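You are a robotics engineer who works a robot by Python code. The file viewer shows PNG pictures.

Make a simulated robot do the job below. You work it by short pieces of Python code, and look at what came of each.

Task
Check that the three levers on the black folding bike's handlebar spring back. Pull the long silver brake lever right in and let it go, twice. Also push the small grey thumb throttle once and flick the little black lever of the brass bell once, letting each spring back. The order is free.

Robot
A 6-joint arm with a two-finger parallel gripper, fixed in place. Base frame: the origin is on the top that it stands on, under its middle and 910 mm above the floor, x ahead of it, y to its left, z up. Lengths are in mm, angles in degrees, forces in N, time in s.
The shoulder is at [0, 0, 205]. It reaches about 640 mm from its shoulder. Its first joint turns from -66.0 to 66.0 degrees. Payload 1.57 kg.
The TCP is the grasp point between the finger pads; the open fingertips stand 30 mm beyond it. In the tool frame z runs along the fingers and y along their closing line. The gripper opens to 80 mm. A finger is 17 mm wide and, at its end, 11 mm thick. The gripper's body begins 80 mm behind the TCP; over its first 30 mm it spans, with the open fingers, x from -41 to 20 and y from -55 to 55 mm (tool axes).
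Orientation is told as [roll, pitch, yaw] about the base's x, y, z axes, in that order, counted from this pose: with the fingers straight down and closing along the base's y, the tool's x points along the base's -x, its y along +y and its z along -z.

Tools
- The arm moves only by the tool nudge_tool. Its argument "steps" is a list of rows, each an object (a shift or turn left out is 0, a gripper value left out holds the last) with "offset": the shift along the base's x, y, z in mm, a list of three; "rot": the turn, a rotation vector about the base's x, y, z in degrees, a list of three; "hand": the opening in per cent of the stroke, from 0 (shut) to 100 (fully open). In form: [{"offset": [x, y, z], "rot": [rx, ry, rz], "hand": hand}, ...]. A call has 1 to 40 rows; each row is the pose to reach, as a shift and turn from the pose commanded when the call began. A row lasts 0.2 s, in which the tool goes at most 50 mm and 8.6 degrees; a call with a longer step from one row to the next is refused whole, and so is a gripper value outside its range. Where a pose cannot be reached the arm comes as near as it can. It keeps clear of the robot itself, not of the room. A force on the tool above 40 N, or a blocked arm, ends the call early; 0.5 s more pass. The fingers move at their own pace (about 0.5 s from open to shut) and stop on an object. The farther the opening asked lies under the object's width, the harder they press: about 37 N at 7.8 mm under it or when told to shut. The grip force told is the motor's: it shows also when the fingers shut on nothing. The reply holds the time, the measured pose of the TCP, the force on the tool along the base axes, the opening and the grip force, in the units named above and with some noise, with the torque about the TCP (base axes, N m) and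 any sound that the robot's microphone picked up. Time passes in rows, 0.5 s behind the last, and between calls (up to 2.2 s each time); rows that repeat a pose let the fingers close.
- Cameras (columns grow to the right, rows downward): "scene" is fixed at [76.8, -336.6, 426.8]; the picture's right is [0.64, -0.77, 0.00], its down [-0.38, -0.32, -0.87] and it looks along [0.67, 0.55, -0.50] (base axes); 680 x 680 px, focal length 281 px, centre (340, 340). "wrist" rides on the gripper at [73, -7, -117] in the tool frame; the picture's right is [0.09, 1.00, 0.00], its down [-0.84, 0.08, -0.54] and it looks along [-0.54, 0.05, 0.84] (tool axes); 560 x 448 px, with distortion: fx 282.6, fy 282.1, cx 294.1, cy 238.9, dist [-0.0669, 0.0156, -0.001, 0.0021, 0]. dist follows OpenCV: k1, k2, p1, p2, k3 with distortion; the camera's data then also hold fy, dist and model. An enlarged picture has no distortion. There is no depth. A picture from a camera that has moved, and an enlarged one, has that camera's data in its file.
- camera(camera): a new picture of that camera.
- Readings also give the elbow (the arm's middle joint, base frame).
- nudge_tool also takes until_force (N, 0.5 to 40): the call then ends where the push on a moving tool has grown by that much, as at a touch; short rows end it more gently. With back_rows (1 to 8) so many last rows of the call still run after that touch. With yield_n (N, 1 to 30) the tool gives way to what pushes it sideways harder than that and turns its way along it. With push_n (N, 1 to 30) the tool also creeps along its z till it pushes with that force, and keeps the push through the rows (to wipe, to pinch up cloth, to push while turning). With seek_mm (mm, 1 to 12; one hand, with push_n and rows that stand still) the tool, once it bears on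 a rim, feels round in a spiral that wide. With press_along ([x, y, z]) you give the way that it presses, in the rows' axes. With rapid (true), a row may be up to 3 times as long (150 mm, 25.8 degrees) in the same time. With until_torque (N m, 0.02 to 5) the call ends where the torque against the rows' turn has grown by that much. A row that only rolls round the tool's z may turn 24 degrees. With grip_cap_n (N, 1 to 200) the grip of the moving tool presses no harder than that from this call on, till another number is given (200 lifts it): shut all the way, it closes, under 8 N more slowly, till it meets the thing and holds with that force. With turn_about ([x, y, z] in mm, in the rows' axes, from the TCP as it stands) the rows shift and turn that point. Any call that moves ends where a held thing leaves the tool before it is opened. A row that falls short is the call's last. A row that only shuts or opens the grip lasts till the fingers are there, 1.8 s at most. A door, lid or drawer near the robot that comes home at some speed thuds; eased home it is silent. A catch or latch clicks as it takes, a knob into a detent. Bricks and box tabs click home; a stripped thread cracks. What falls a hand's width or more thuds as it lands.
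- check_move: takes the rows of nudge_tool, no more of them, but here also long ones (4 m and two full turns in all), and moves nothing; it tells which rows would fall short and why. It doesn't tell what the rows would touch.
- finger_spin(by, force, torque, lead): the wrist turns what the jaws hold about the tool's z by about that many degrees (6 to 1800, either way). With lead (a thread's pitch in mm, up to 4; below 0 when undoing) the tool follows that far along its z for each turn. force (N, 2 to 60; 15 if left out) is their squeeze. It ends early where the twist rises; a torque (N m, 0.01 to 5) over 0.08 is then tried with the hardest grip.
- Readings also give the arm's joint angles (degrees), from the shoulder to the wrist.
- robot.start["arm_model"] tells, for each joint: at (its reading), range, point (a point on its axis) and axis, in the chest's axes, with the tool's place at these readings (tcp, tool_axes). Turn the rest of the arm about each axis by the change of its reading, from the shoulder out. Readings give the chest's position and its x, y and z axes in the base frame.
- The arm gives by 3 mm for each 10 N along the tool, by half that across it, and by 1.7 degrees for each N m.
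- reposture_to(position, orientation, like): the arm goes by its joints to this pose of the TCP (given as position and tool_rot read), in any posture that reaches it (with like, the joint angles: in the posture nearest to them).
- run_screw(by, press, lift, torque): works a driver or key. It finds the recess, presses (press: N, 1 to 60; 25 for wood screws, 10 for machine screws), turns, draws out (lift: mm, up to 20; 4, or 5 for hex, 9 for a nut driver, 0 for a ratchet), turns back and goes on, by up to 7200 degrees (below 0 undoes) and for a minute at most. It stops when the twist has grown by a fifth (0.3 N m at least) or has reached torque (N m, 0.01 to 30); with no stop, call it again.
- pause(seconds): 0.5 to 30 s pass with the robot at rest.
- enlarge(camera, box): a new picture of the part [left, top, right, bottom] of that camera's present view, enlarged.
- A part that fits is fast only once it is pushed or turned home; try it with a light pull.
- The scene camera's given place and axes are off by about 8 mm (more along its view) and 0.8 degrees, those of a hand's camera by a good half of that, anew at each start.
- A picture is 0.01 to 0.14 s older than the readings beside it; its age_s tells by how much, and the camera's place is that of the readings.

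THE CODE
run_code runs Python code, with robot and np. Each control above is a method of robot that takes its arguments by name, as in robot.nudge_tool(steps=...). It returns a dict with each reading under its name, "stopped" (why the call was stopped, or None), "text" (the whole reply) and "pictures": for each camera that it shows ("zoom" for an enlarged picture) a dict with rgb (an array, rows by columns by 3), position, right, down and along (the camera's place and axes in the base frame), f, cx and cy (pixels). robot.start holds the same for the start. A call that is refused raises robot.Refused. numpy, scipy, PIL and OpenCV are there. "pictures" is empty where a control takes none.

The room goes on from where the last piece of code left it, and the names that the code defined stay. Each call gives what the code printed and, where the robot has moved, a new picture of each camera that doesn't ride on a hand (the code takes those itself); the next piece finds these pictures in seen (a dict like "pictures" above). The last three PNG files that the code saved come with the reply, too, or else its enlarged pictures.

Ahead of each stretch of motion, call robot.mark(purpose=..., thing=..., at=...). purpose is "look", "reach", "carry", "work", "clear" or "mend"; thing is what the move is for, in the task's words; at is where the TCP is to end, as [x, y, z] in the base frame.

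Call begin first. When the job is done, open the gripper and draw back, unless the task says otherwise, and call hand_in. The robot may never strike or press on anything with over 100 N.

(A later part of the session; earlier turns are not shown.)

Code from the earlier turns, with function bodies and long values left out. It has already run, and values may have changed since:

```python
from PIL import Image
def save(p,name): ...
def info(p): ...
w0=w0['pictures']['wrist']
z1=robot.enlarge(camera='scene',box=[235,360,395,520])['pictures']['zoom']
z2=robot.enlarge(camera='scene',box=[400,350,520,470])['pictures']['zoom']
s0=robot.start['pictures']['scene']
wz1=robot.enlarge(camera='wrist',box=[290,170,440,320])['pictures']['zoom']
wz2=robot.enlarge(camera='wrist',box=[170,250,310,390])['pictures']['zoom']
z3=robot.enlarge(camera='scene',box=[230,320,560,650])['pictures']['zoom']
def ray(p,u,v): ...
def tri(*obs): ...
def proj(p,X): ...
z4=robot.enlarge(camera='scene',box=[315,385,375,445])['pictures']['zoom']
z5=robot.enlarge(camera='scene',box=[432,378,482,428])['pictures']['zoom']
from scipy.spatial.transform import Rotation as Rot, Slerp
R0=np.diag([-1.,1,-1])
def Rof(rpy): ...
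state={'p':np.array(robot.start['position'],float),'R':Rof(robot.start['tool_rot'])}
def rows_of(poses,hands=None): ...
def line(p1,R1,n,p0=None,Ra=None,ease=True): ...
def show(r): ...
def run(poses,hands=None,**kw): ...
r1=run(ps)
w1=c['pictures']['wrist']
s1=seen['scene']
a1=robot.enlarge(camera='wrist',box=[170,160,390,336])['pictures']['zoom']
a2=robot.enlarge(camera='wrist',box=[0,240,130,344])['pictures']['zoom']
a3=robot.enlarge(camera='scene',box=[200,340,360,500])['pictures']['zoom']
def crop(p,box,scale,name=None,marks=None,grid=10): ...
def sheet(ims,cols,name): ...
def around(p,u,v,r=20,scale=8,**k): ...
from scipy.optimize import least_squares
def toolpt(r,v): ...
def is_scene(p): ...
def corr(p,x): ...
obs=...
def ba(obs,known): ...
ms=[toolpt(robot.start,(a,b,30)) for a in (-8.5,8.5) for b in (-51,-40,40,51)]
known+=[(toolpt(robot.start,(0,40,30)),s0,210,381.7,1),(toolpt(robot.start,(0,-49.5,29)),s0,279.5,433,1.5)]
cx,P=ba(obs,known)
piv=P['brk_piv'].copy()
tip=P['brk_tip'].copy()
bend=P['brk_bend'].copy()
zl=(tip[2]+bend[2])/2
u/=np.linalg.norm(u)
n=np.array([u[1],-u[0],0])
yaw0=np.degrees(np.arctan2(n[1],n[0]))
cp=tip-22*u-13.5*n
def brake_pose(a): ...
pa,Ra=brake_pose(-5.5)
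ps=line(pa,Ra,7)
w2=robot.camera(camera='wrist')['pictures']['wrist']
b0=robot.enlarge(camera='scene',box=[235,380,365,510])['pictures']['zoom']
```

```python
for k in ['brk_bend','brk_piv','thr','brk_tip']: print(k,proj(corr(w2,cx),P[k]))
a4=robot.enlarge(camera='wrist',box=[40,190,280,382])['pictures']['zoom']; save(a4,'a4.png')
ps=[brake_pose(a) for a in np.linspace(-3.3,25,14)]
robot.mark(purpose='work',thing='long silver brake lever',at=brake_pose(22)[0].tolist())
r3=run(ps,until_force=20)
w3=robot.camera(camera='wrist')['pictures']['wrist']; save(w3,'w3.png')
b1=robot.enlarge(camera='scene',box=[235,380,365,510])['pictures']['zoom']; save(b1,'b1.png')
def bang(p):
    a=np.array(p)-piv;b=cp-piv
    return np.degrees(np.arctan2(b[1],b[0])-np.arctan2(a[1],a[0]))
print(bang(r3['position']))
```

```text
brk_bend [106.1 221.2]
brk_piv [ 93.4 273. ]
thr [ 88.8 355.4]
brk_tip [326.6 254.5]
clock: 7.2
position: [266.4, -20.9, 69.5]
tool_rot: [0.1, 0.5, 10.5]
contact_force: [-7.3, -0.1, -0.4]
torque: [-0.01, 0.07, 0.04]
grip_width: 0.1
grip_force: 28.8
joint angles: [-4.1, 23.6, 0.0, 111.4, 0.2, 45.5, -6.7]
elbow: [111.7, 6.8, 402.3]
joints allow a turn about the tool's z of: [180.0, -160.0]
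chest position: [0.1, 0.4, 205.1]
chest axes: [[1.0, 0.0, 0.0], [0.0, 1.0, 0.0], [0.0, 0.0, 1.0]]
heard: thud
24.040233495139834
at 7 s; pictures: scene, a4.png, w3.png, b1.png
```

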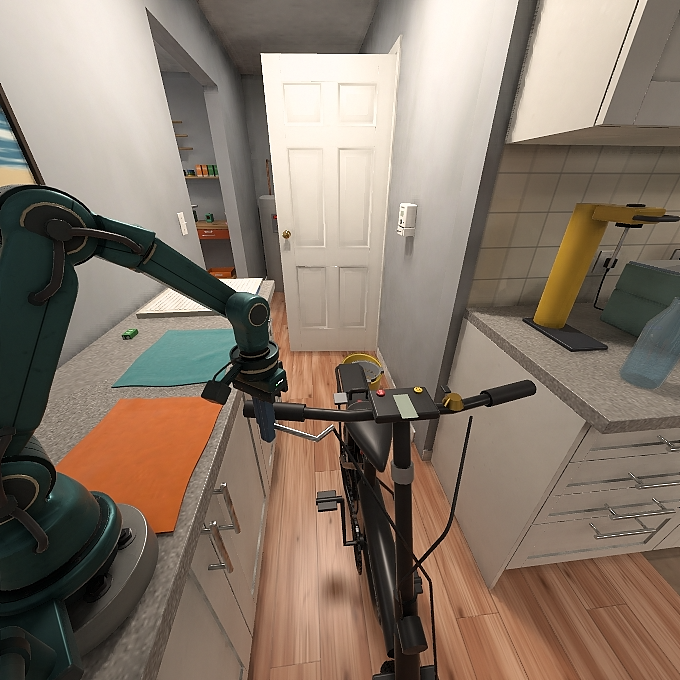

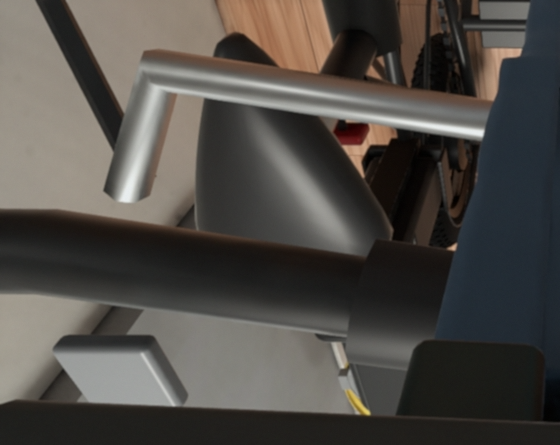

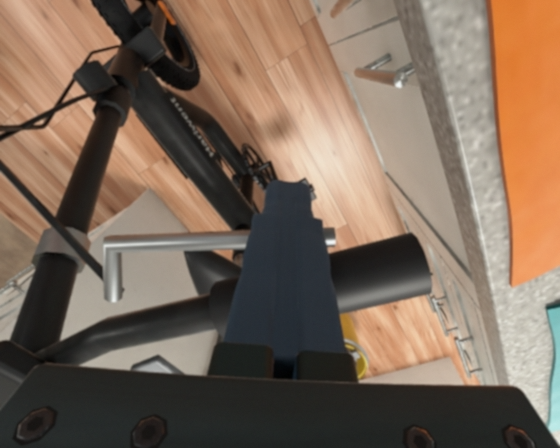

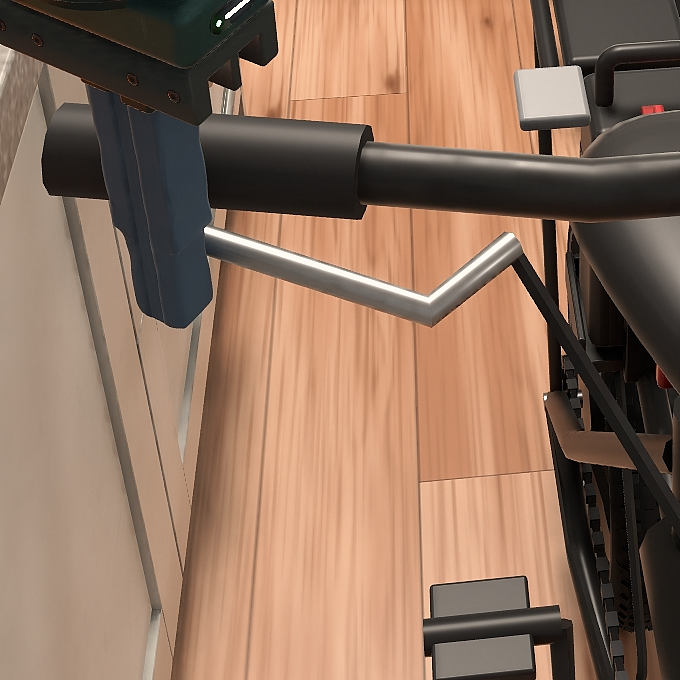

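```python
s3=seen['scene']
def onz(p,u,v,z):
    o,d=ray(corr(p,cx),u,v); return o+d*(z-o[2])/d[2]
for name,(q0,q1,z) in {'piv':((526,280),(513,242),53.7),'bend':((474,371),(429,311),53.7),'thr':((565,124),(551,93),67.4),'gin':((374,205),(364,172),53),'ped':((424,664),(424,637),-611),'red':((660,127),(652,110),-300)}.items():
    A=onz(b0,*q0,z);B=onz(b1,*q1,z);print(name,A,B,B-A)
y1=robot.enlarge(camera='scene',box=[400,350,520,470])['pictures']['zoom']; save(y1,'y1.png')
y2=robot.enlarge(camera='scene',box=[230,320,560,650])['pictures']['zoom']
Image.fromarray(np.hstack([z3['rgb'],y2['rgb']])).save('y2.png')
y3=robot.enlarge(camera='wrist',box=[80,120,450,416])['pictures']['zoom']; save(y3,'y3.png')
```

```text
piv [ 337.6 -116.1   53.7] [ 347.5 -102.    53.7] [ 9.9 14.1  0. ]
bend [ 299.7 -126.9   53.7] [ 307.9 -100.2   53.7] [ 8.1 26.7  0. ]
thr [392.4 -88.5  67.4] [402.2 -74.   67.4] [ 9.8 14.5  0. ]
gin [330.1 -52.8  53. ] [339.3 -38.5  53. ] [ 9.2 14.3 -0. ]
ped [ 488.6  107.6 -611. ] [ 502.5  120.8 -611. ] [14.  13.2  0. ]
red [ 754.4  108.7 -300. ] [ 765.5  123.8 -300. ] [11.1 15.1  0. ]
at 7 s; pictures: y1.png, y2.png, y3.png
```

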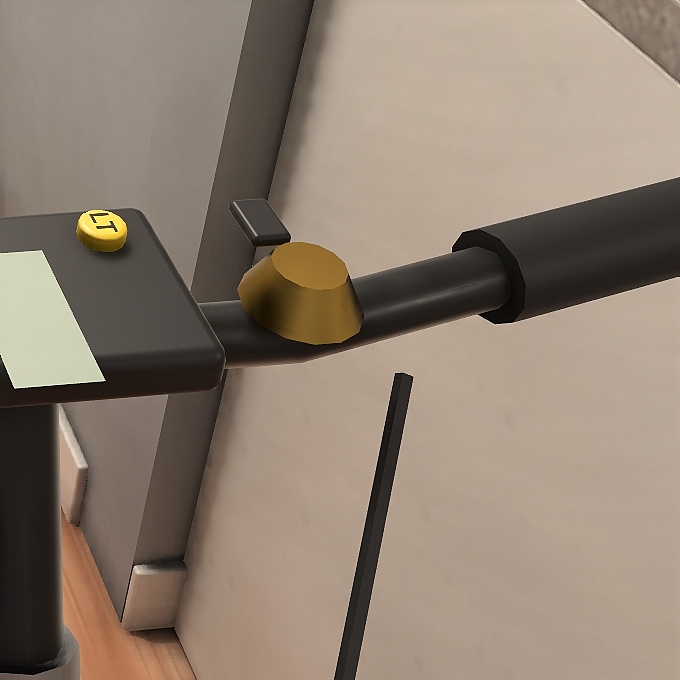

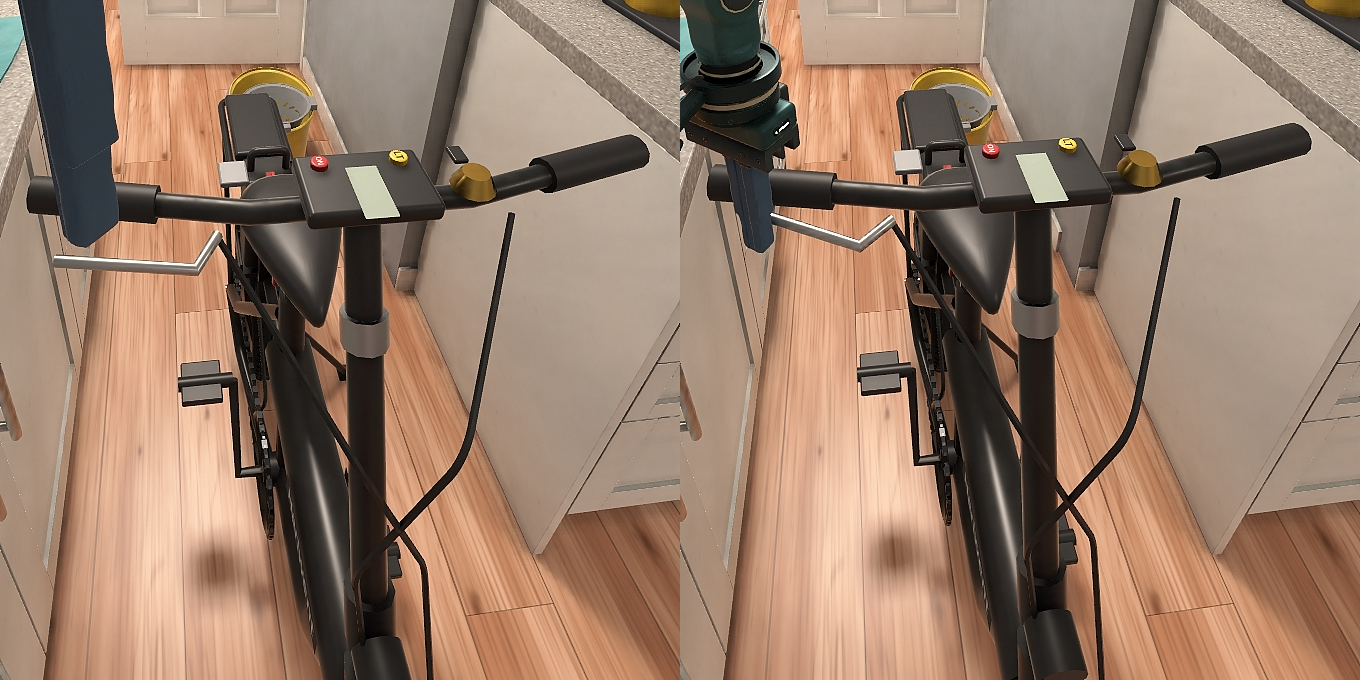

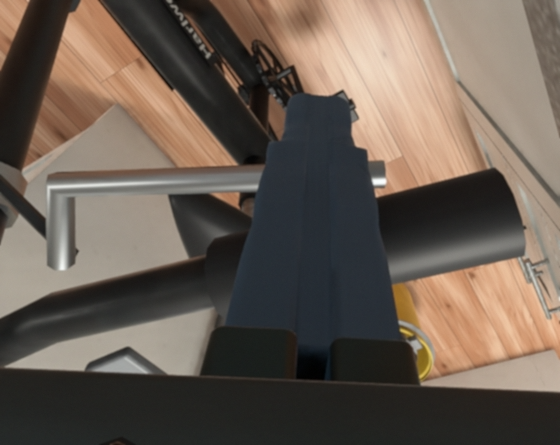

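```python
y4=robot.enlarge(camera='wrist',box=[300,200,450,320])['pictures']['zoom']; save(y4,'y4.png')
print(info(y3)['f'],info(y4)['f'])
T=onz(y3,385,175,53.7);B=onz(y3,60,185,53.7);Pv=onz(y3,61,260,53.7)
print(T,B,Pv,np.degrees(np.arctan2(*(T-B)[[1,0]])))
T0=onz(a4,487,119,53.7);B0=onz(a4,160,72,53.7);Pv0=onz(a4,127,189,53.7)
print(T0,B0,Pv0,np.degrees(np.arctan2(*(T0-B0)[[1,0]])))
def cyl_pt(p,e1,e2,z):
    o,d1=ray(corr(p,cx),*e1);o,d2=ray(corr(p,cx),*e2);d=(d1+d2);d/=np.linalg.norm(d)
    t=(z-o[2])/d[2];return o+d*t,t*np.linalg.norm(d1-d2)/2
G1,r_1=cyl_pt(y3,(385,196),(403,279),53.7);G2,r_2=cyl_pt(y3,(495,168),(522,254),53.7);print(G1,r_1,G2,r_2)
g=(G2-G1)/np.linalg.norm(G2-G1);gn=np.array([g[1],-g[0],0]);print(np.degrees(np.arctan2(g[1],g[0])),(T-G1)@gn,(Pv-G1)@gn)
print(cyl_pt(y3,(380,161),(380,188),53.7))
```

```text
401.1 1024.7
[274.8   6.6  53.7] [ 309.9 -103.8   53.7] [ 348.7 -106.    53.7] 107.6411956883259
[258.5 -68.6  53.7] [ 300.9 -128.    53.7] [ 339.7 -118.3   53.7] 125.54282433786106
[301.1  20.1  53.7] 16.41831092881816 [277.1  57.2  53.7] 16.656645725705832
122.88527531902196 -29.464030154233427 -28.545297329586038
(array([275.1,   4.8,  53.7]), np.float64(4.789817896745091))
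at 7 s; pictures: y4.png
```

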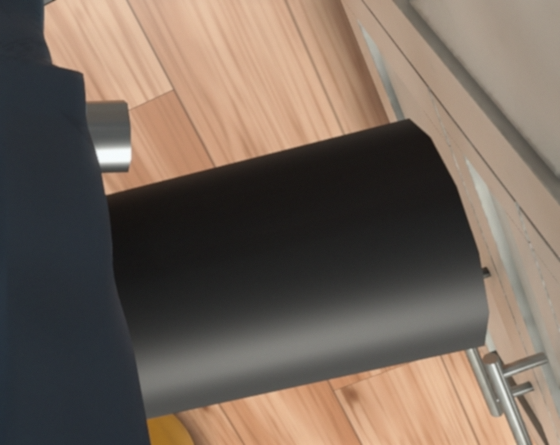

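```python
b1b=robot.enlarge(camera='scene',box=[235,380,365,510])['pictures']['zoom']
import cv2
def shift(pa,pb,box):
    A=cv2.cvtColor(pa['rgb'],cv2.COLOR_RGB2GRAY);B=cv2.cvtColor(pb['rgb'],cv2.COLOR_RGB2GRAY)
    t=A[box[1]:box[3],box[0]:box[2]];m=cv2.matchTemplate(B,t,cv2.TM_CCOEFF_NORMED);_,s,_,l=cv2.minMaxLoc(m);return l[0]-box[0],l[1]-box[1],round(s,2)
print('creep',shift(b1,b1b,(512,64,592,132)),shift(b1,b1b,(400,290,460,330)))
pin=state['p'].copy();Rin=state['R']
robot.mark(purpose='clear',thing='long silver brake lever',at=brake_pose(22.5)[0].tolist())
r4=run([brake_pose(23.5),brake_pose(22.5)])
b2=robot.enlarge(camera='scene',box=[235,380,365,510])['pictures']['zoom']; save(b2,'b2.png')
y5=robot.enlarge(camera='wrist',box=[80,120,450,416])['pictures']['zoom']; save(y5,'y5.png')
print(shift(b1,b2,(512,64,592,132)),shift(b1,b2,(400,290,460,330)))
```

```text
creep (0, 0, 1.0) (0, 0, 1.0)
clock: 8.0
position: [262.3, -24.0, 70.2]
tool_rot: [0.3, 0.5, 12.8]
contact_force: [-3.7, -1.8, 1.2]
torque: [0.02, 0.06, 0.05]
grip_width: 0.1
grip_force: 28.2
joint angles: [-3.4, 22.9, 0.0, 112.7, 0.2, 44.8, -9.5]
elbow: [114.0, 8.0, 403.9]
joints allow a turn about the tool's z of: [180.0, -160.0]
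chest position: [0.1, 0.4, 205.1]
chest axes: [[1.0, 0.0, 0.0], [0.0, 1.0, 0.0], [0.0, 0.0, 1.0]]
(0, 0, 1.0) (2, 3, 0.96)
at 8 s; pictures: scene, b2.png, y5.png
```

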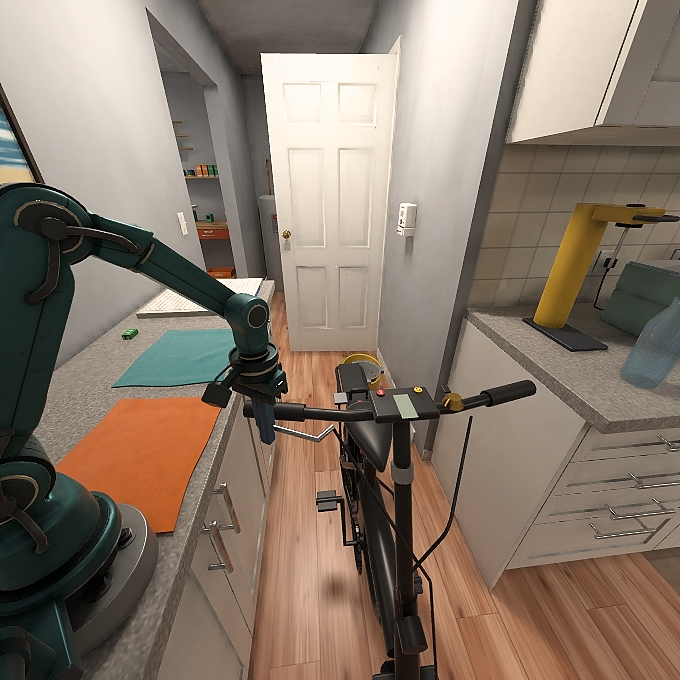

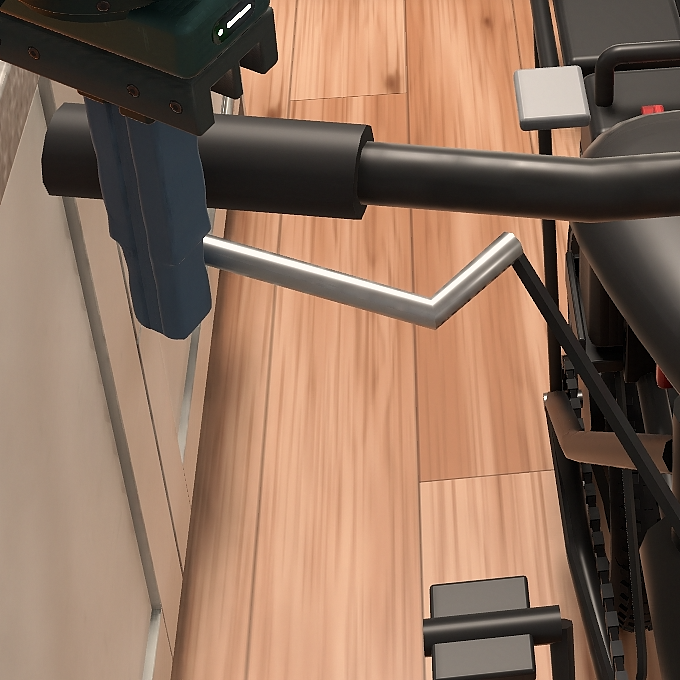

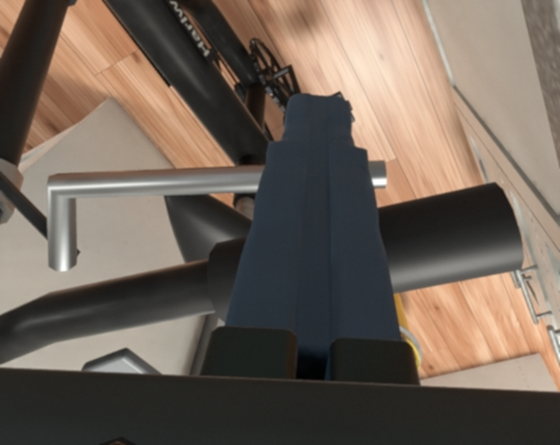

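```python
dB=np.array([9.7,14.2,0])
piv=P['brk_piv']+dB
cp=tip+dB-22*u-13.5*n; cp[2]=zl+15
print(bang(r3['position']),bang(r4['position']),np.linalg.norm((np.array(r4['position'])-piv)[:2]),np.linalg.norm((cp-piv)[:2]))
pa,Ra=brake_pose(-4.5)
robot.mark(purpose='clear',thing='long silver brake lever',at=pa.tolist())
r5=run(line(pa,Ra,5))
b3=robot.enlarge(camera='scene',box=[235,380,365,510])['pictures']['zoom']; save(b3,'b3.png')
y6=robot.enlarge(camera='wrist',box=[80,120,450,416])['pictures']['zoom']; save(y6,'y6.png')
print(shift(b1,b3,(512,64,592,132)))
```

```text
15.894250554205408 13.370618388897904 115.64609241584088 116.89394707596706
clock: 9.5
position: [240.6, -52.0, 69.1]
tool_rot: [0.0, -0.1, 39.7]
contact_force: [0.1, 0.7, -0.3]
torque: [-0.02, -0.02, 0.02]
grip_width: 0.1
grip_force: 28.2
joint angles: [3.1, 19.2, 0.0, 118.9, 0.2, 41.7, -42.9]
elbow: [97.4, -3.4, 412.1]
joints allow a turn about the tool's z of: [210.0, -130.0]
chest position: [0.1, 0.4, 205.1]
chest axes: [[1.0, 0.0, 0.0], [0.0, 1.0, 0.0], [0.0, 0.0, 1.0]]
(0, 0, 1.0)
at 9 s; pictures: scene, b3.png, y6.png
```

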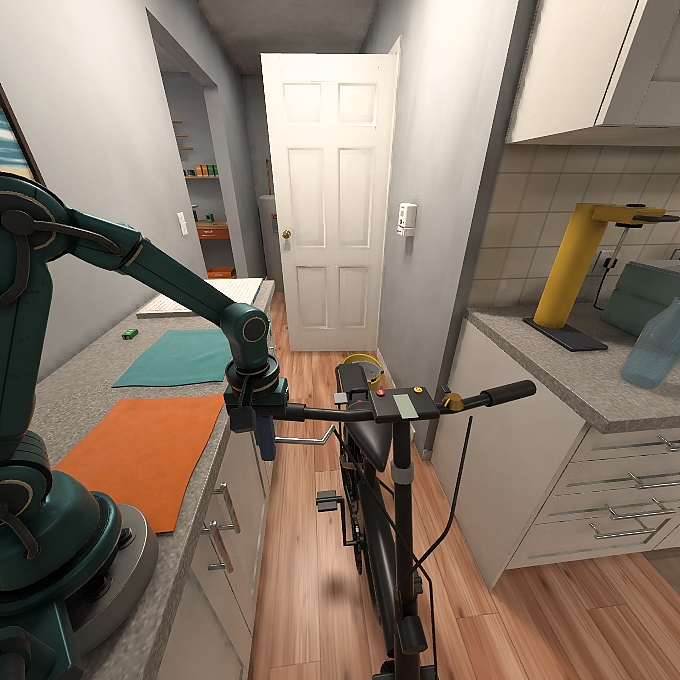

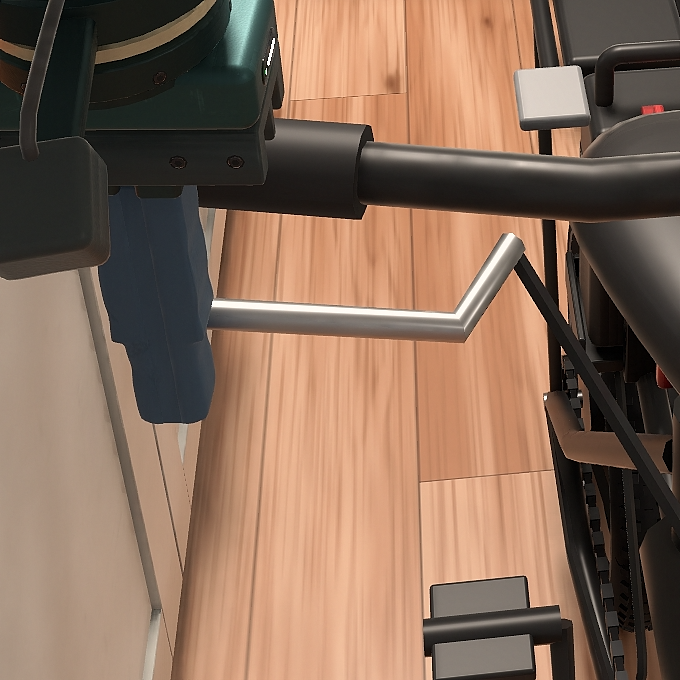

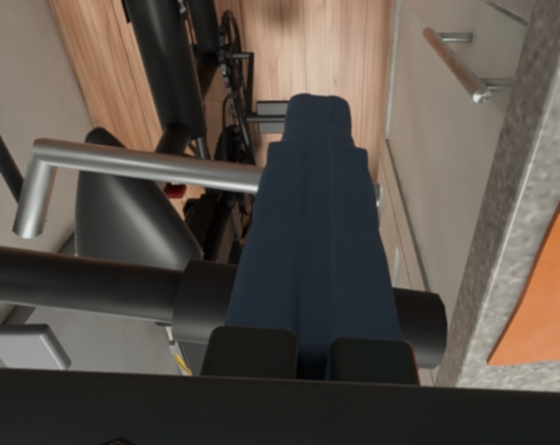

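```python
print('rest',np.degrees(np.arctan2(*(onz(y6,258,180,53.7)-onz(y6,45,152,53.7))[[1,0]])))
ts=np.arange(1,11)/10; an=-4.5+(18.5+4.5)*np.sin(ts*np.pi/2)
robot.mark(purpose='work',thing='long silver brake lever',at=brake_pose(18.5)[0].tolist())
r6=run([brake_pose(a) for a in an],until_force=15)
b4=robot.enlarge(camera='scene',box=[235,380,365,510])['pictures']['zoom']; save(b4,'b4.png')
y7=robot.enlarge(camera='wrist',box=[80,120,450,416])['pictures']['zoom']; save(y7,'y7.png')
print(bang(r6['position']),shift(b1,b4,(512,64,592,132)),shift(b1,b4,(400,290,460,330)))
```

```text
rest 125.50259626585273
clock: 12.3
position: [264.9, -16.5, 69.4]
tool_rot: [-0.1, 0.3, 16.7]
contact_force: [-7.2, -3.4, 0.9]
torque: [0.0, 0.05, -0.05]
grip_width: 0.1
grip_force: 28.2
joint angles: [-5.3, 23.4, 0.0, 112.0, -0.2, 44.9, -11.4]
elbow: [110.4, 9.1, 404.7]
joints allow a turn about the tool's z of: [180.0, -160.0]
chest position: [0.1, 0.4, 205.1]
chest axes: [[1.0, 0.0, 0.0], [0.0, 1.0, 0.0], [0.0, 0.0, 1.0]]
heard: thud
16.878851612617556 (0, 0, 0.99) (-1, -1, 0.98)
at 12 s; pictures: scene, b4.png, y7.png
```

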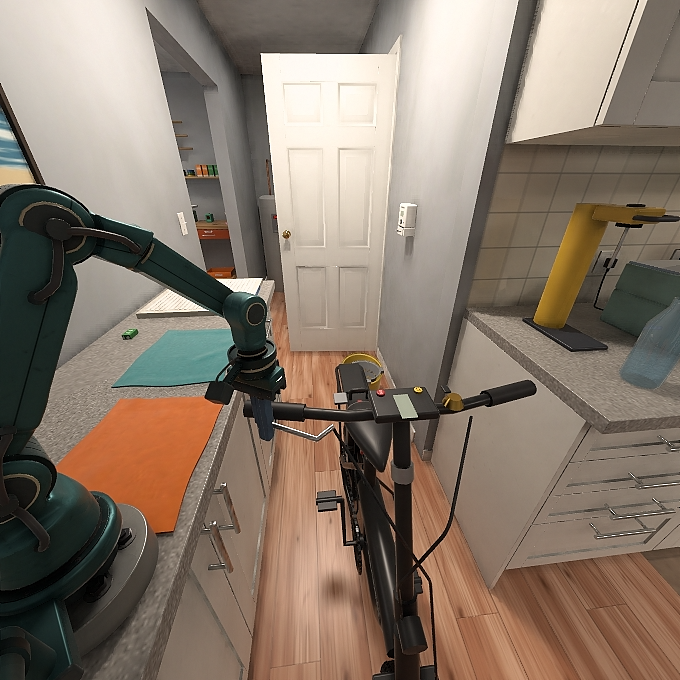

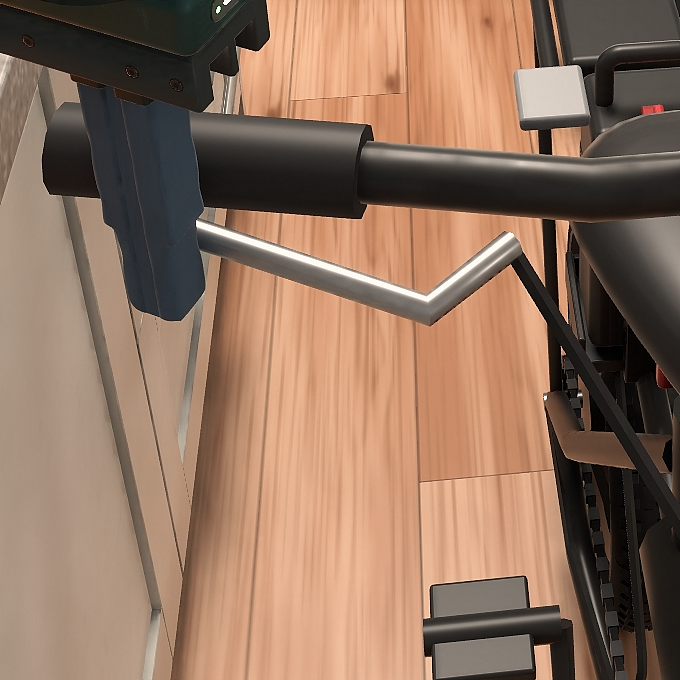

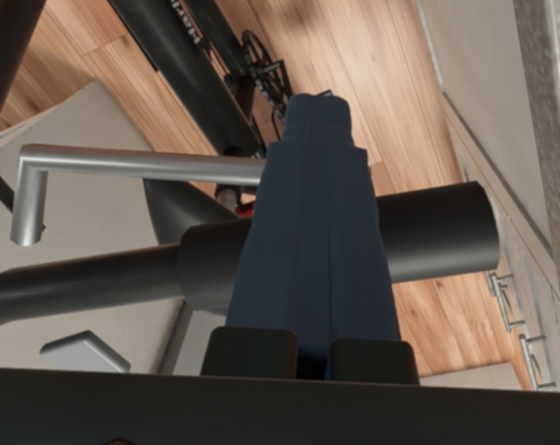

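```python
print('in',np.degrees(np.arctan2(*(onz(y7,258,172,53.7)-onz(y7,32,157,53.7))[[1,0]])))
obs['brk_bend'].append((a4,160,72,3)); obs['brk_piv'].append((a4,127,191,3)); obs['thr'].append((a4,114,378,4))
obs['t1']=[(z4,245,158,4),(wz1,202,323,2),(a1,113,377,2)]
obs['t2']=[(z4,378,150,4),(wz1,166,346,2),(a1,61,387,2)]
obs['t3']=[(z4,397,258,4),(wz1,137,317,2),(a1,32,340,2),(a4,56,350,3)]
obs['t4']=[(z4,258,269,4),(wz1,171,294,2),(a1,82,329,2),(a4,142,349,3)]
obs['cl2'].append((w2,399,378,1)); obs['cl1'].append((w2,531,62,1))
cx,P2=ba(obs,known)
for q in [(408,432),(100,403),(640,420)]: print(onz(z4,*q,54))
print(cyl_pt(a4,(50,210),(50,294),54),cyl_pt(a4,(340,255),(340,335),54))
print(tri((corr(z4,cx),408,432),(corr(a4,cx),50,252)))
for q in [(205,180),(280,174),(343,268),(262,275)]: print(onz(z5,*q,P2['belllev'][2]))
```

```text
in 107.21303494448489
cam [1.18, -1.88, -5.21, 0.63, 0.21, 0.07, 1.46, 3.75, 18.08, -0.57, 0.42, 0.31] cost 20.87602942086865
on [ 429.  -154.7   92.7] [3.7 1.6 3.5] [[-0.1, 0.1], [0.4, 0.1], [-0.4, 0.1]]
lt [ 479.6 -205.2   93. ] [4.8 1.8 3.9] [[0.1, -0.3], [0.0, -0.6]]
belltop [ 517.  -263.3   81.3] [5.7 1.8 4.4] [[-0.1, 0.3], [-0.0, 0.6]]
belllev [ 535.9 -239.9   77.8] [6.4 1.9 4.8] [[-0.3, 0.7], [-0.0, 0.5]]
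thr [390.3 -89.   70.2] [2.4 1.4 2.4] [[-0.2, 0.7], [-0.6, 0.0], [-1.0, 0.3], [4.1, 2.3]]
brk_bend [ 297.6 -127.7   57.3] [1.9 0.9 2.3] [[-0.4, -0.3], [-0.6, 1.1], [0.2, -0.4]]
brk_piv [ 334.6 -117.9   58.4] [2.2 1.  2.3] [[-0.2, -1.3], [0.3, 0.9], [-4.1, -2.4], [0.9, -0.2]]
brk_tip [233.1 -34.5  56.1] [1.4 1.6 3.1] [[0.3, -0.2], [1.7, 0.2], [-0.2, -0.5]]
grip_in [329.3 -51.3  53.1] [4.  2.7 5.4] [[-0.9, 0.8], [-2.5, 1.1], [1.1, 0.7]]
grip_end [262.4  38.4  61.5] [4.2 6.1 8.2] [[1.4, -2.1], [0.9, -1.1], [-0.1, -1.5]]
grip2_in [ 582.9 -308.1   57.2] [10.4  2.4  7.6] [[-0.0, 0.0], [-0.0, 0.0]]
scr1 [ 463.2 -192.9   86.1] [4.5 1.7 3.9] [[0.3, -0.6], [0.1, -1.1]]
scr2 [ 420.5 -235.4   86.4] [2.5 1.4 2.3] [[0.3, -0.2], [0.7, -0.7], [-0.3, 0.0]]
scr3 [ 401.2 -215.9   86. ] [2.3 1.3 2.2] [[0.2, 0.4], [1.4, -0.2], [-0.6, 0.5]]
cl1 [ 92.5 -22.2   5. ] [1.  1.2 2. ] [[-0.3, 0.5], [-0.1, 2.6], [0.2, 0.3], [0.0, -0.4]]
cl2 [308.3 185.9   4.5] [2.7 4.4 3.7] [[-2.4, -0.9], [-0.2, -0.1], [-0.9, -0.0]]
h1 [196.4  55.3 -87.1] [2.1 4.4 7.2] [[2.5, -0.4], [0.4, -0.2], [1.0, -0.9]]
h2 [145.8   2.6 -84.2] [1.3 2.7 6.4] [[0.9, 0.2], [0.4, 0.6], [0.4, -0.5]]
ped [ 476.6   96.3 -575.9] [18.2 16.9 44.8] [[0.7, -0.6], [0.2, -1.6]]
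t1 [395.3 -69.1  66.9] [2.7 1.6 2.7] [[-0.8, 0.1], [-0.8, 2.0], [0.4, -0.8]]
t2 [410.3 -86.5  68.6] [2.8 1.5 2.7] [[0.9, -1.8], [0.8, -1.2], [-0.3, -0.6]]
t3 [ 389.8 -106.1   69.5] [2.1 1.2 2.1] [[-0.1, 1.8], [0.8, -0.5], [-2.1, 1.1], [1.2, 0.6]]
t4 [373.4 -90.2  69.4] [2.  1.2 2.1] [[-0.8, 2.5], [-0.2, 1.4], [-0.1, 0.4], [0.2, 0.4]]
known [-2.1 -1.8]
known [-0.2  0.7]
known [-2. -4.]
known [1.2 0.6]
known [-1.2 -0.8]
[ 373.3 -121.4   54. ]
[346.9 -79.3  54. ]
[ 398.8 -148.5   54. ]
(array([ 376.6, -123.6,   54. ]), np.float64(11.300479871113877)) (array([335.6, -58.3,  54. ]), np.float64(11.205272568203844))
(array([ 370.7, -123.2,   57.6]), [0.2, 0.2])
[ 539.4 -229.3   77.8]
[ 547.6 -237.1   77.8]
[ 533.  -251.2   77.8]
[ 524.4 -243.1   77.8]
at 12 s; pictures: none, as the robot has not moved
```

```python
ps=[]
for a,dz in [(16,0),(10,0),(3,0),(-2.5,3),(-4.5,17),(-4,38),(-2,52)]:
    q,R=brake_pose(a); ps.append((q+[0,0,dz],R if dz<10 else brake_pose(-3.5)[1]))
robot.mark(purpose='clear',thing='long silver brake lever',at=ps[-1][0].tolist())
r7=run(ps)
b5=robot.enlarge(camera='scene',box=[235,380,365,510])['pictures']['zoom']
print('bike',shift(b3,b5,(512,64,592,132)),'lever vs rest',shift(b3,b5,(400,290,500,350)))
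rear=np.array([np.cos(np.radians(44)),np.sin(np.radians(44)),0]); left=np.array([rear[1],-rear[0],0])
thr=np.mean([P2[k] for k in ['t1','t2','t3','t4']],0)+dB
Rt=Rof([0,-15,44]); zt=Rt.apply([0,0,-1])
tipT=thr+8*rear+[0,0,16]; hov=tipT-30*zt
ps=line(hov,Rt,8); ps=[(q+[0,0,22*np.sin(np.pi*(i+1)/8)],R) for i,(q,R) in enumerate(ps)]
print(hov,robot.check_move(steps=rows_of(ps+[(hov-[0,0,50],Rt)]))['text'])
robot.mark(purpose='reach',thing='small grey thumb throttle',at=hov.tolist())
r8=run(ps)
w8=robot.camera(camera='wrist')['pictures']['wrist']; save(w8,'w8.png')
t0=robot.enlarge(camera='scene',box=[290,350,390,450])['pictures']['zoom']; save(t0,'t0.png')
```

```text
clock: 14.1
position: [242.6, -49.5, 120.9]
tool_rot: [0.0, -0.2, 38.8]
contact_force: [0.0, 0.0, -0.2]
torque: [0.06, 0.05, -0.02]
grip_width: 0.1
grip_force: 28.5
joint angles: [2.0, 11.8, 0.0, 111.4, 0.1, 56.6, -40.8]
elbow: [68.1, -3.9, 420.7]
joints allow a turn about the tool's z of: [210.0, -130.0]
chest position: [0.1, 0.4, 205.1]
chest axes: [[1.0, 0.0, 0.0], [0.0, 1.0, 0.0], [0.0, 0.0, 1.0]]
bike (0, 0, 0.99) lever vs rest (0, -1, 0.97)
[402.1 -73.6 113.6] every row is in reach
clock: 16.2
position: [401.0, -73.4, 114.9]
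tool_rot: [0.0, -15.0, 44.1]
contact_force: [1.2, 0.6, -0.5]
torque: [0.0, 0.0, 0.02]
grip_width: 0.1
grip_force: 27.9
joint angles: [11.2, 47.2, 0.0, 53.2, 13.0, 71.2, -58.7]
elbow: [179.3, -34.9, 340.1]
joints allow a turn about the tool's z of: [230.0, -110.0]
chest position: [0.1, 0.4, 205.1]
chest axes: [[1.0, 0.0, 0.0], [0.0, 1.0, 0.0], [0.0, 0.0, 1.0]]
at 16 s; pictures: scene, w8.png, t0.png
```

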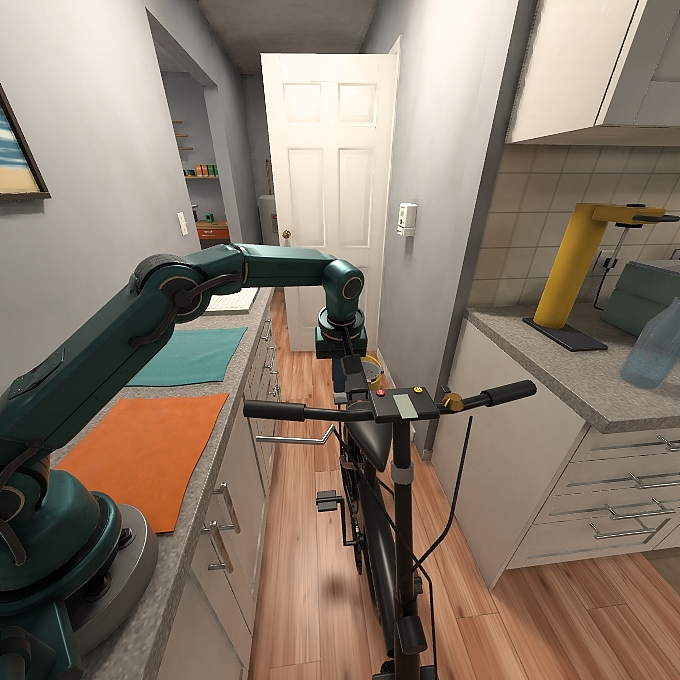

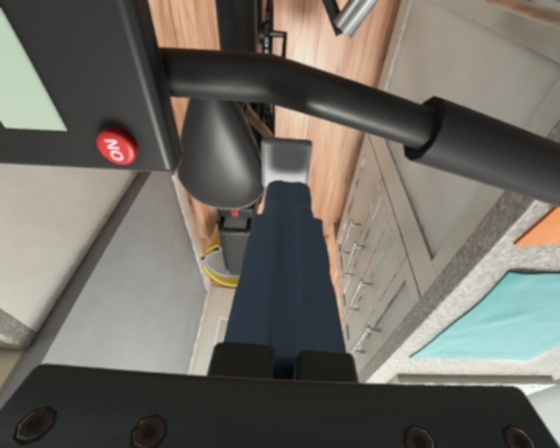

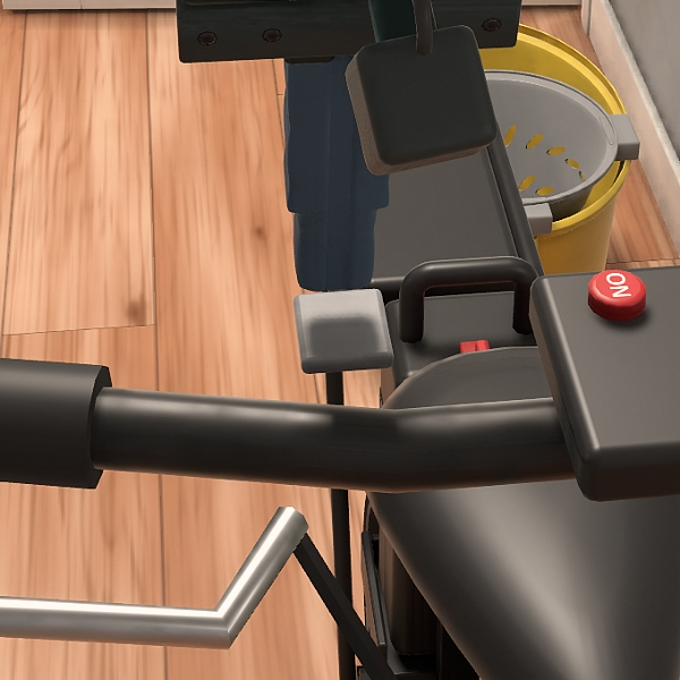

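```python
dz=[4,9,13]+list(np.arange(15.5,44,2.0))
ps=[(hov-[0,0,d],Rt) for d in dz]
robot.mark(purpose='work',thing='small grey thumb throttle',at=(hov-[0,0,36]).tolist())
r9=run(ps,until_force=6)
w9=robot.camera(camera='wrist')['pictures']['wrist']; save(w9,'w9.png')
t1=robot.enlarge(camera='scene',box=[290,350,390,450])['pictures']['zoom']; save(t1,'t1.png')
print('bike',shift(t0,t1,(580,260,660,330)))
```

```text
clock: 18.8
position: [401.9, -73.7, 93.0]
tool_rot: [-0.2, -15.2, 44.2]
contact_force: [0.1, 0.3, 4.4]
torque: [-0.01, 0.01, -0.02]
grip_width: 0.1
grip_force: 27.8
joint angles: [11.3, 48.5, 0.0, 57.1, 13.5, 66.2, -60.0]
elbow: [183.0, -34.6, 339.2]
joints allow a turn about the tool's z of: [230.0, -110.0]
chest position: [0.1, 0.4, 205.1]
chest axes: [[1.0, 0.0, 0.0], [0.0, 1.0, 0.0], [0.0, 0.0, 1.0]]
heard: click
stopped in row 10: the force on the tool changed by as much as was asked; the commanded pose now lies on the row's line, as far along as the tool got
bike (0, 0, 1.0)
at 19 s; pictures: scene, w9.png, t1.png
```

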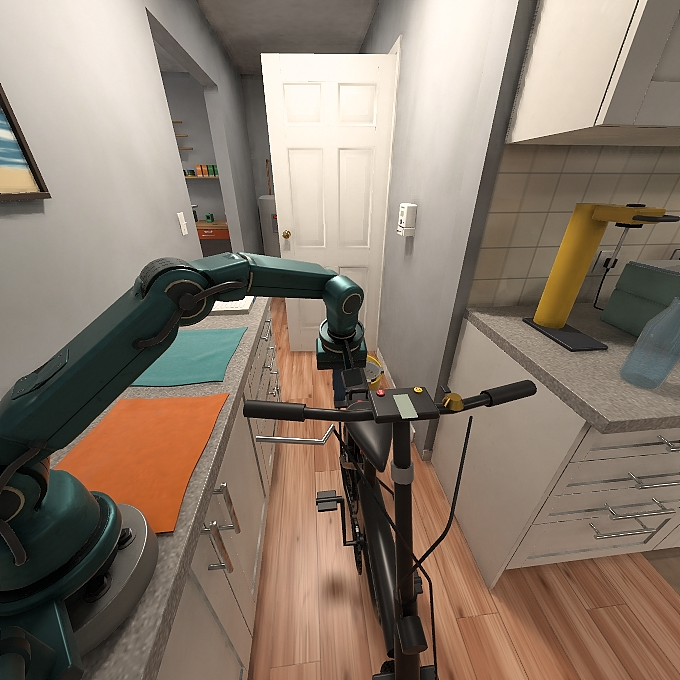

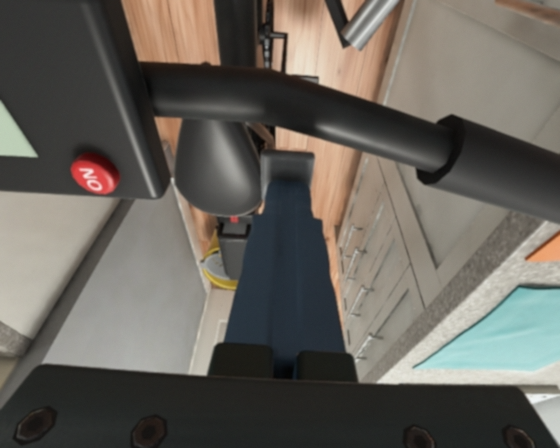

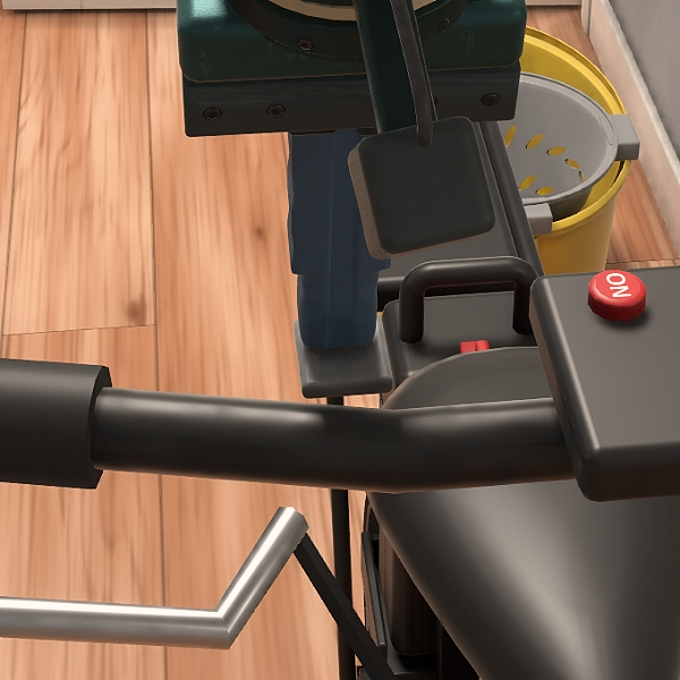

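```python
state['p']=np.array([hov[0],hov[1],r9['position'][2]]);state['R']=Rt
up=hov+[0,0,28]
robot.mark(purpose='clear',thing='small grey thumb throttle',at=up.tolist())
r10=run(line(up,Rt,4))
t2=robot.enlarge(camera='scene',box=[290,350,390,450])['pictures']['zoom']; save(t2,'t2.png')
print('bike',shift(t0,t2,(580,260,660,330)),'thr',shift(t0,t2,(285,345,400,385)))
e0=robot.enlarge(camera='scene',box=[425,370,475,420])['pictures']['zoom']; save(e0,'e0.png')
print('on now',tri((corr(w8,cx),115,148),(corr(w9,cx),92,177),(corr(t0,cx),617,289)),P2['on']+dB)
bl=onz(y1,259,218,P2['belllev'][2]); print(bl,P2['belllev']+dB)
def Rbell(az,tilt,roll=90): return Rof([0,0,az])*Rof([0,-tilt,0])*Rof([0,0,roll])
Rb=Rbell(-33,52); M=Rb.as_matrix()@R0; print(Rb.as_euler('xyz',degrees=True),np.round(M,2).tolist())
ct=np.array([0,9*np.sign(-M[2,1]),29])
tcp_b=bl-M@ct; print(tcp_b)
model=np.array([(a,b,30) for a in(-8.5,8.5) for b in(-11,11)]+[(a,b,-80) for a in(-41,20) for b in(-55,55)]+[(a,b,c) for a in(45,100) for b in(-30,20) for c in (-85,-140)])
pre=tcp_b+[0,0,34]-12*M[:,2]*[1,1,0]
N=11
ps=line(pre,Rb,N); ps=[(q+[0,0,24*np.sin(np.pi*((i+1)/N)**0.7)],R) for i,(q,R) in enumerate(ps)]
for q,R in ps+[(tcp_b-[0,0,10],Rb)]:
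    W=q+model@(R.as_matrix()@R0).T; print(q,W[:4,2].min().round(),W[4:8,2].min().round(),W[8:,2].min().round())
print(robot.check_move(steps=rows_of(ps+[(tcp_b,Rb),(tcp_b+[8,0,-15],Rb)]))['text'])
```

```text
clock: 20.2
position: [400.7, -72.0, 141.3]
tool_rot: [-0.1, -15.2, 44.2]
contact_force: [-0.3, -0.6, 0.3]
torque: [-0.01, 0.01, 0.0]
grip_width: 0.1
grip_force: 28.4
joint angles: [11.1, 47.0, 0.0, 46.1, 12.5, 78.4, -56.8]
elbow: [180.0, -33.7, 344.3]
joints allow a turn about the tool's z of: [220.0, -110.0]
chest position: [0.1, 0.4, 205.1]
chest axes: [[1.0, 0.0, 0.0], [0.0, 1.0, 0.0], [0.0, 0.0, 1.0]]
bike (0, 0, 1.0) thr (0, 1, 0.73)
on now (array([ 439.1, -140.3,   93.2]), [1.4, 0.8, 1.0]) [ 438.7 -140.5   92.7]
[ 546.  -224.    77.8] [ 545.6 -225.7   77.8]
[-52.   0.  57.] [[-0.54, -0.52, 0.66], [-0.84, 0.34, -0.43], [-0.0, -0.79, -0.62]]
[ 531.5 -214.6  102.7]
[404.9 -76.8 154.8] 123.0 226.0 211.0
[412.6 -85.5 160.7] 129.0 229.0 217.0
[424.2 -98.4 163.6] 131.0 226.0 219.0
[ 438.6 -114.4  164.1] 131.0 220.0 218.0
[ 454.6 -132.3  162.8] 130.0 210.0 215.0
[ 471.1 -150.8  160.1] 128.0 198.0 209.0
[ 487.1 -168.6  156.3] 125.0 185.0 202.0
[ 501.4 -184.7  151.7] 122.0 172.0 194.0
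[ 513.  -197.6  146.8] 118.0 159.0 186.0
[ 520.8 -206.3  141.7] 114.0 149.0 179.0
[ 523.6 -209.5  136.7] 110.0 143.0 173.0
[ 531.5 -214.6   92.7] 66.0 99.0 129.0
every row is in reach
at 20 s; pictures: scene, t2.png, e0.png
```

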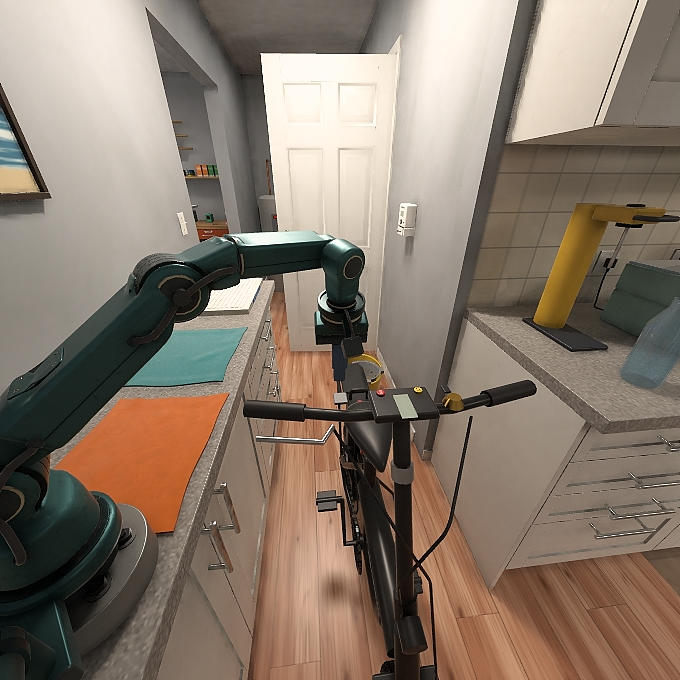

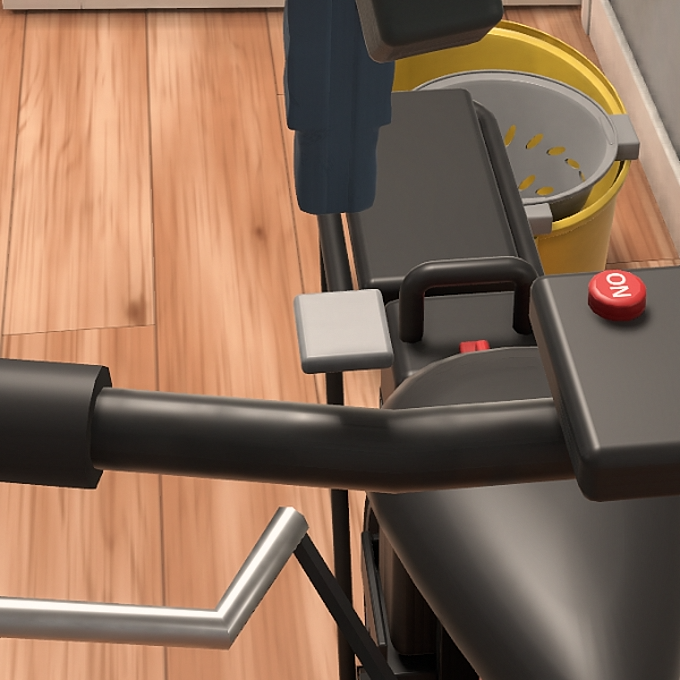

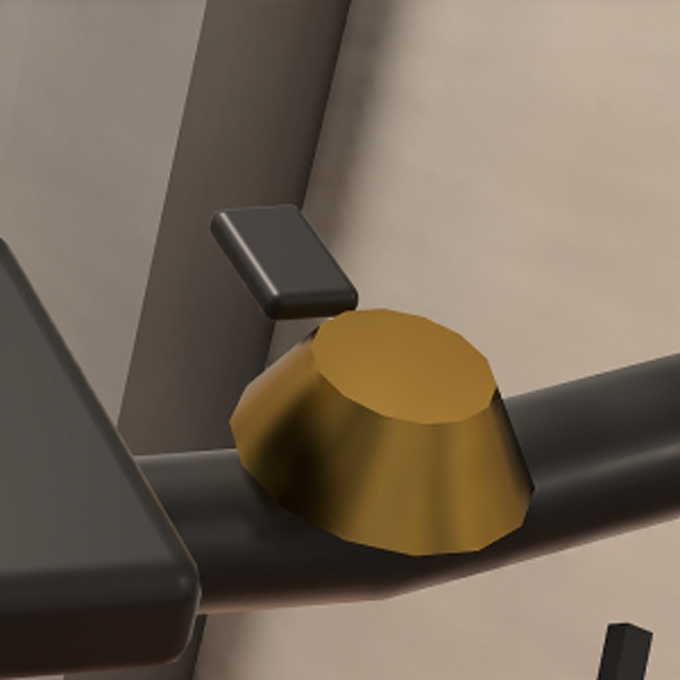

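```python
Rb=Rbell(-31,50); M=Rb.as_matrix()@R0
tcp_b=bl-M@ct
pre=tcp_b+[0,0,28]-6*M[:,2]*[1,1,0]
N=10
ps=line(pre,Rb,N); ps=[(q+[0,0,20*np.sin(np.pi*((i+1)/N)**0.8)],R) for i,(q,R) in enumerate(ps)]
chk=robot.check_move(steps=rows_of(ps+[(tcp_b,Rb),(tcp_b+[8,0,-15],Rb)]))['text'];print(chk)
if 'every row' in chk:
    robot.mark(purpose='reach',thing='little black lever of the brass bell',at=pre.tolist())
    r11=run(ps)
    w11=robot.camera(camera='wrist')['pictures']['wrist']; save(w11,'w11.png')
    e1=robot.enlarge(camera='scene',box=[370,320,480,430])['pictures']['zoom']; save(e1,'e1.png')
    f1=robot.enlarge(camera='wrist',box=[240,90,420,234])['pictures']['zoom']; save(f1,'f1.png')
    print(proj(corr(f1,cx),bl))
```

```text
every row is in reach
clock: 22.8
position: [528.1, -211.8, 129.6]
tool_rot: [-50.0, 0.2, 59.1]
contact_force: [0.7, 0.2, 0.1]
torque: [-0.04, -0.02, 0.0]
grip_width: 0.1
grip_force: 28.0
joint angles: [13.5, 60.9, 0.0, 50.6, -34.6, 23.9, -46.3]
elbow: [204.2, -49.9, 294.7]
joints allow a turn about the tool's z of: [220.0, -120.0]
chest position: [0.1, 0.4, 205.1]
chest axes: [[1.0, 0.0, 0.0], [0.0, 1.0, 0.0], [0.0, 0.0, 1.0]]
[290.1 280.4]
at 23 s; pictures: scene, w11.png, e1.png, f1.png
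```

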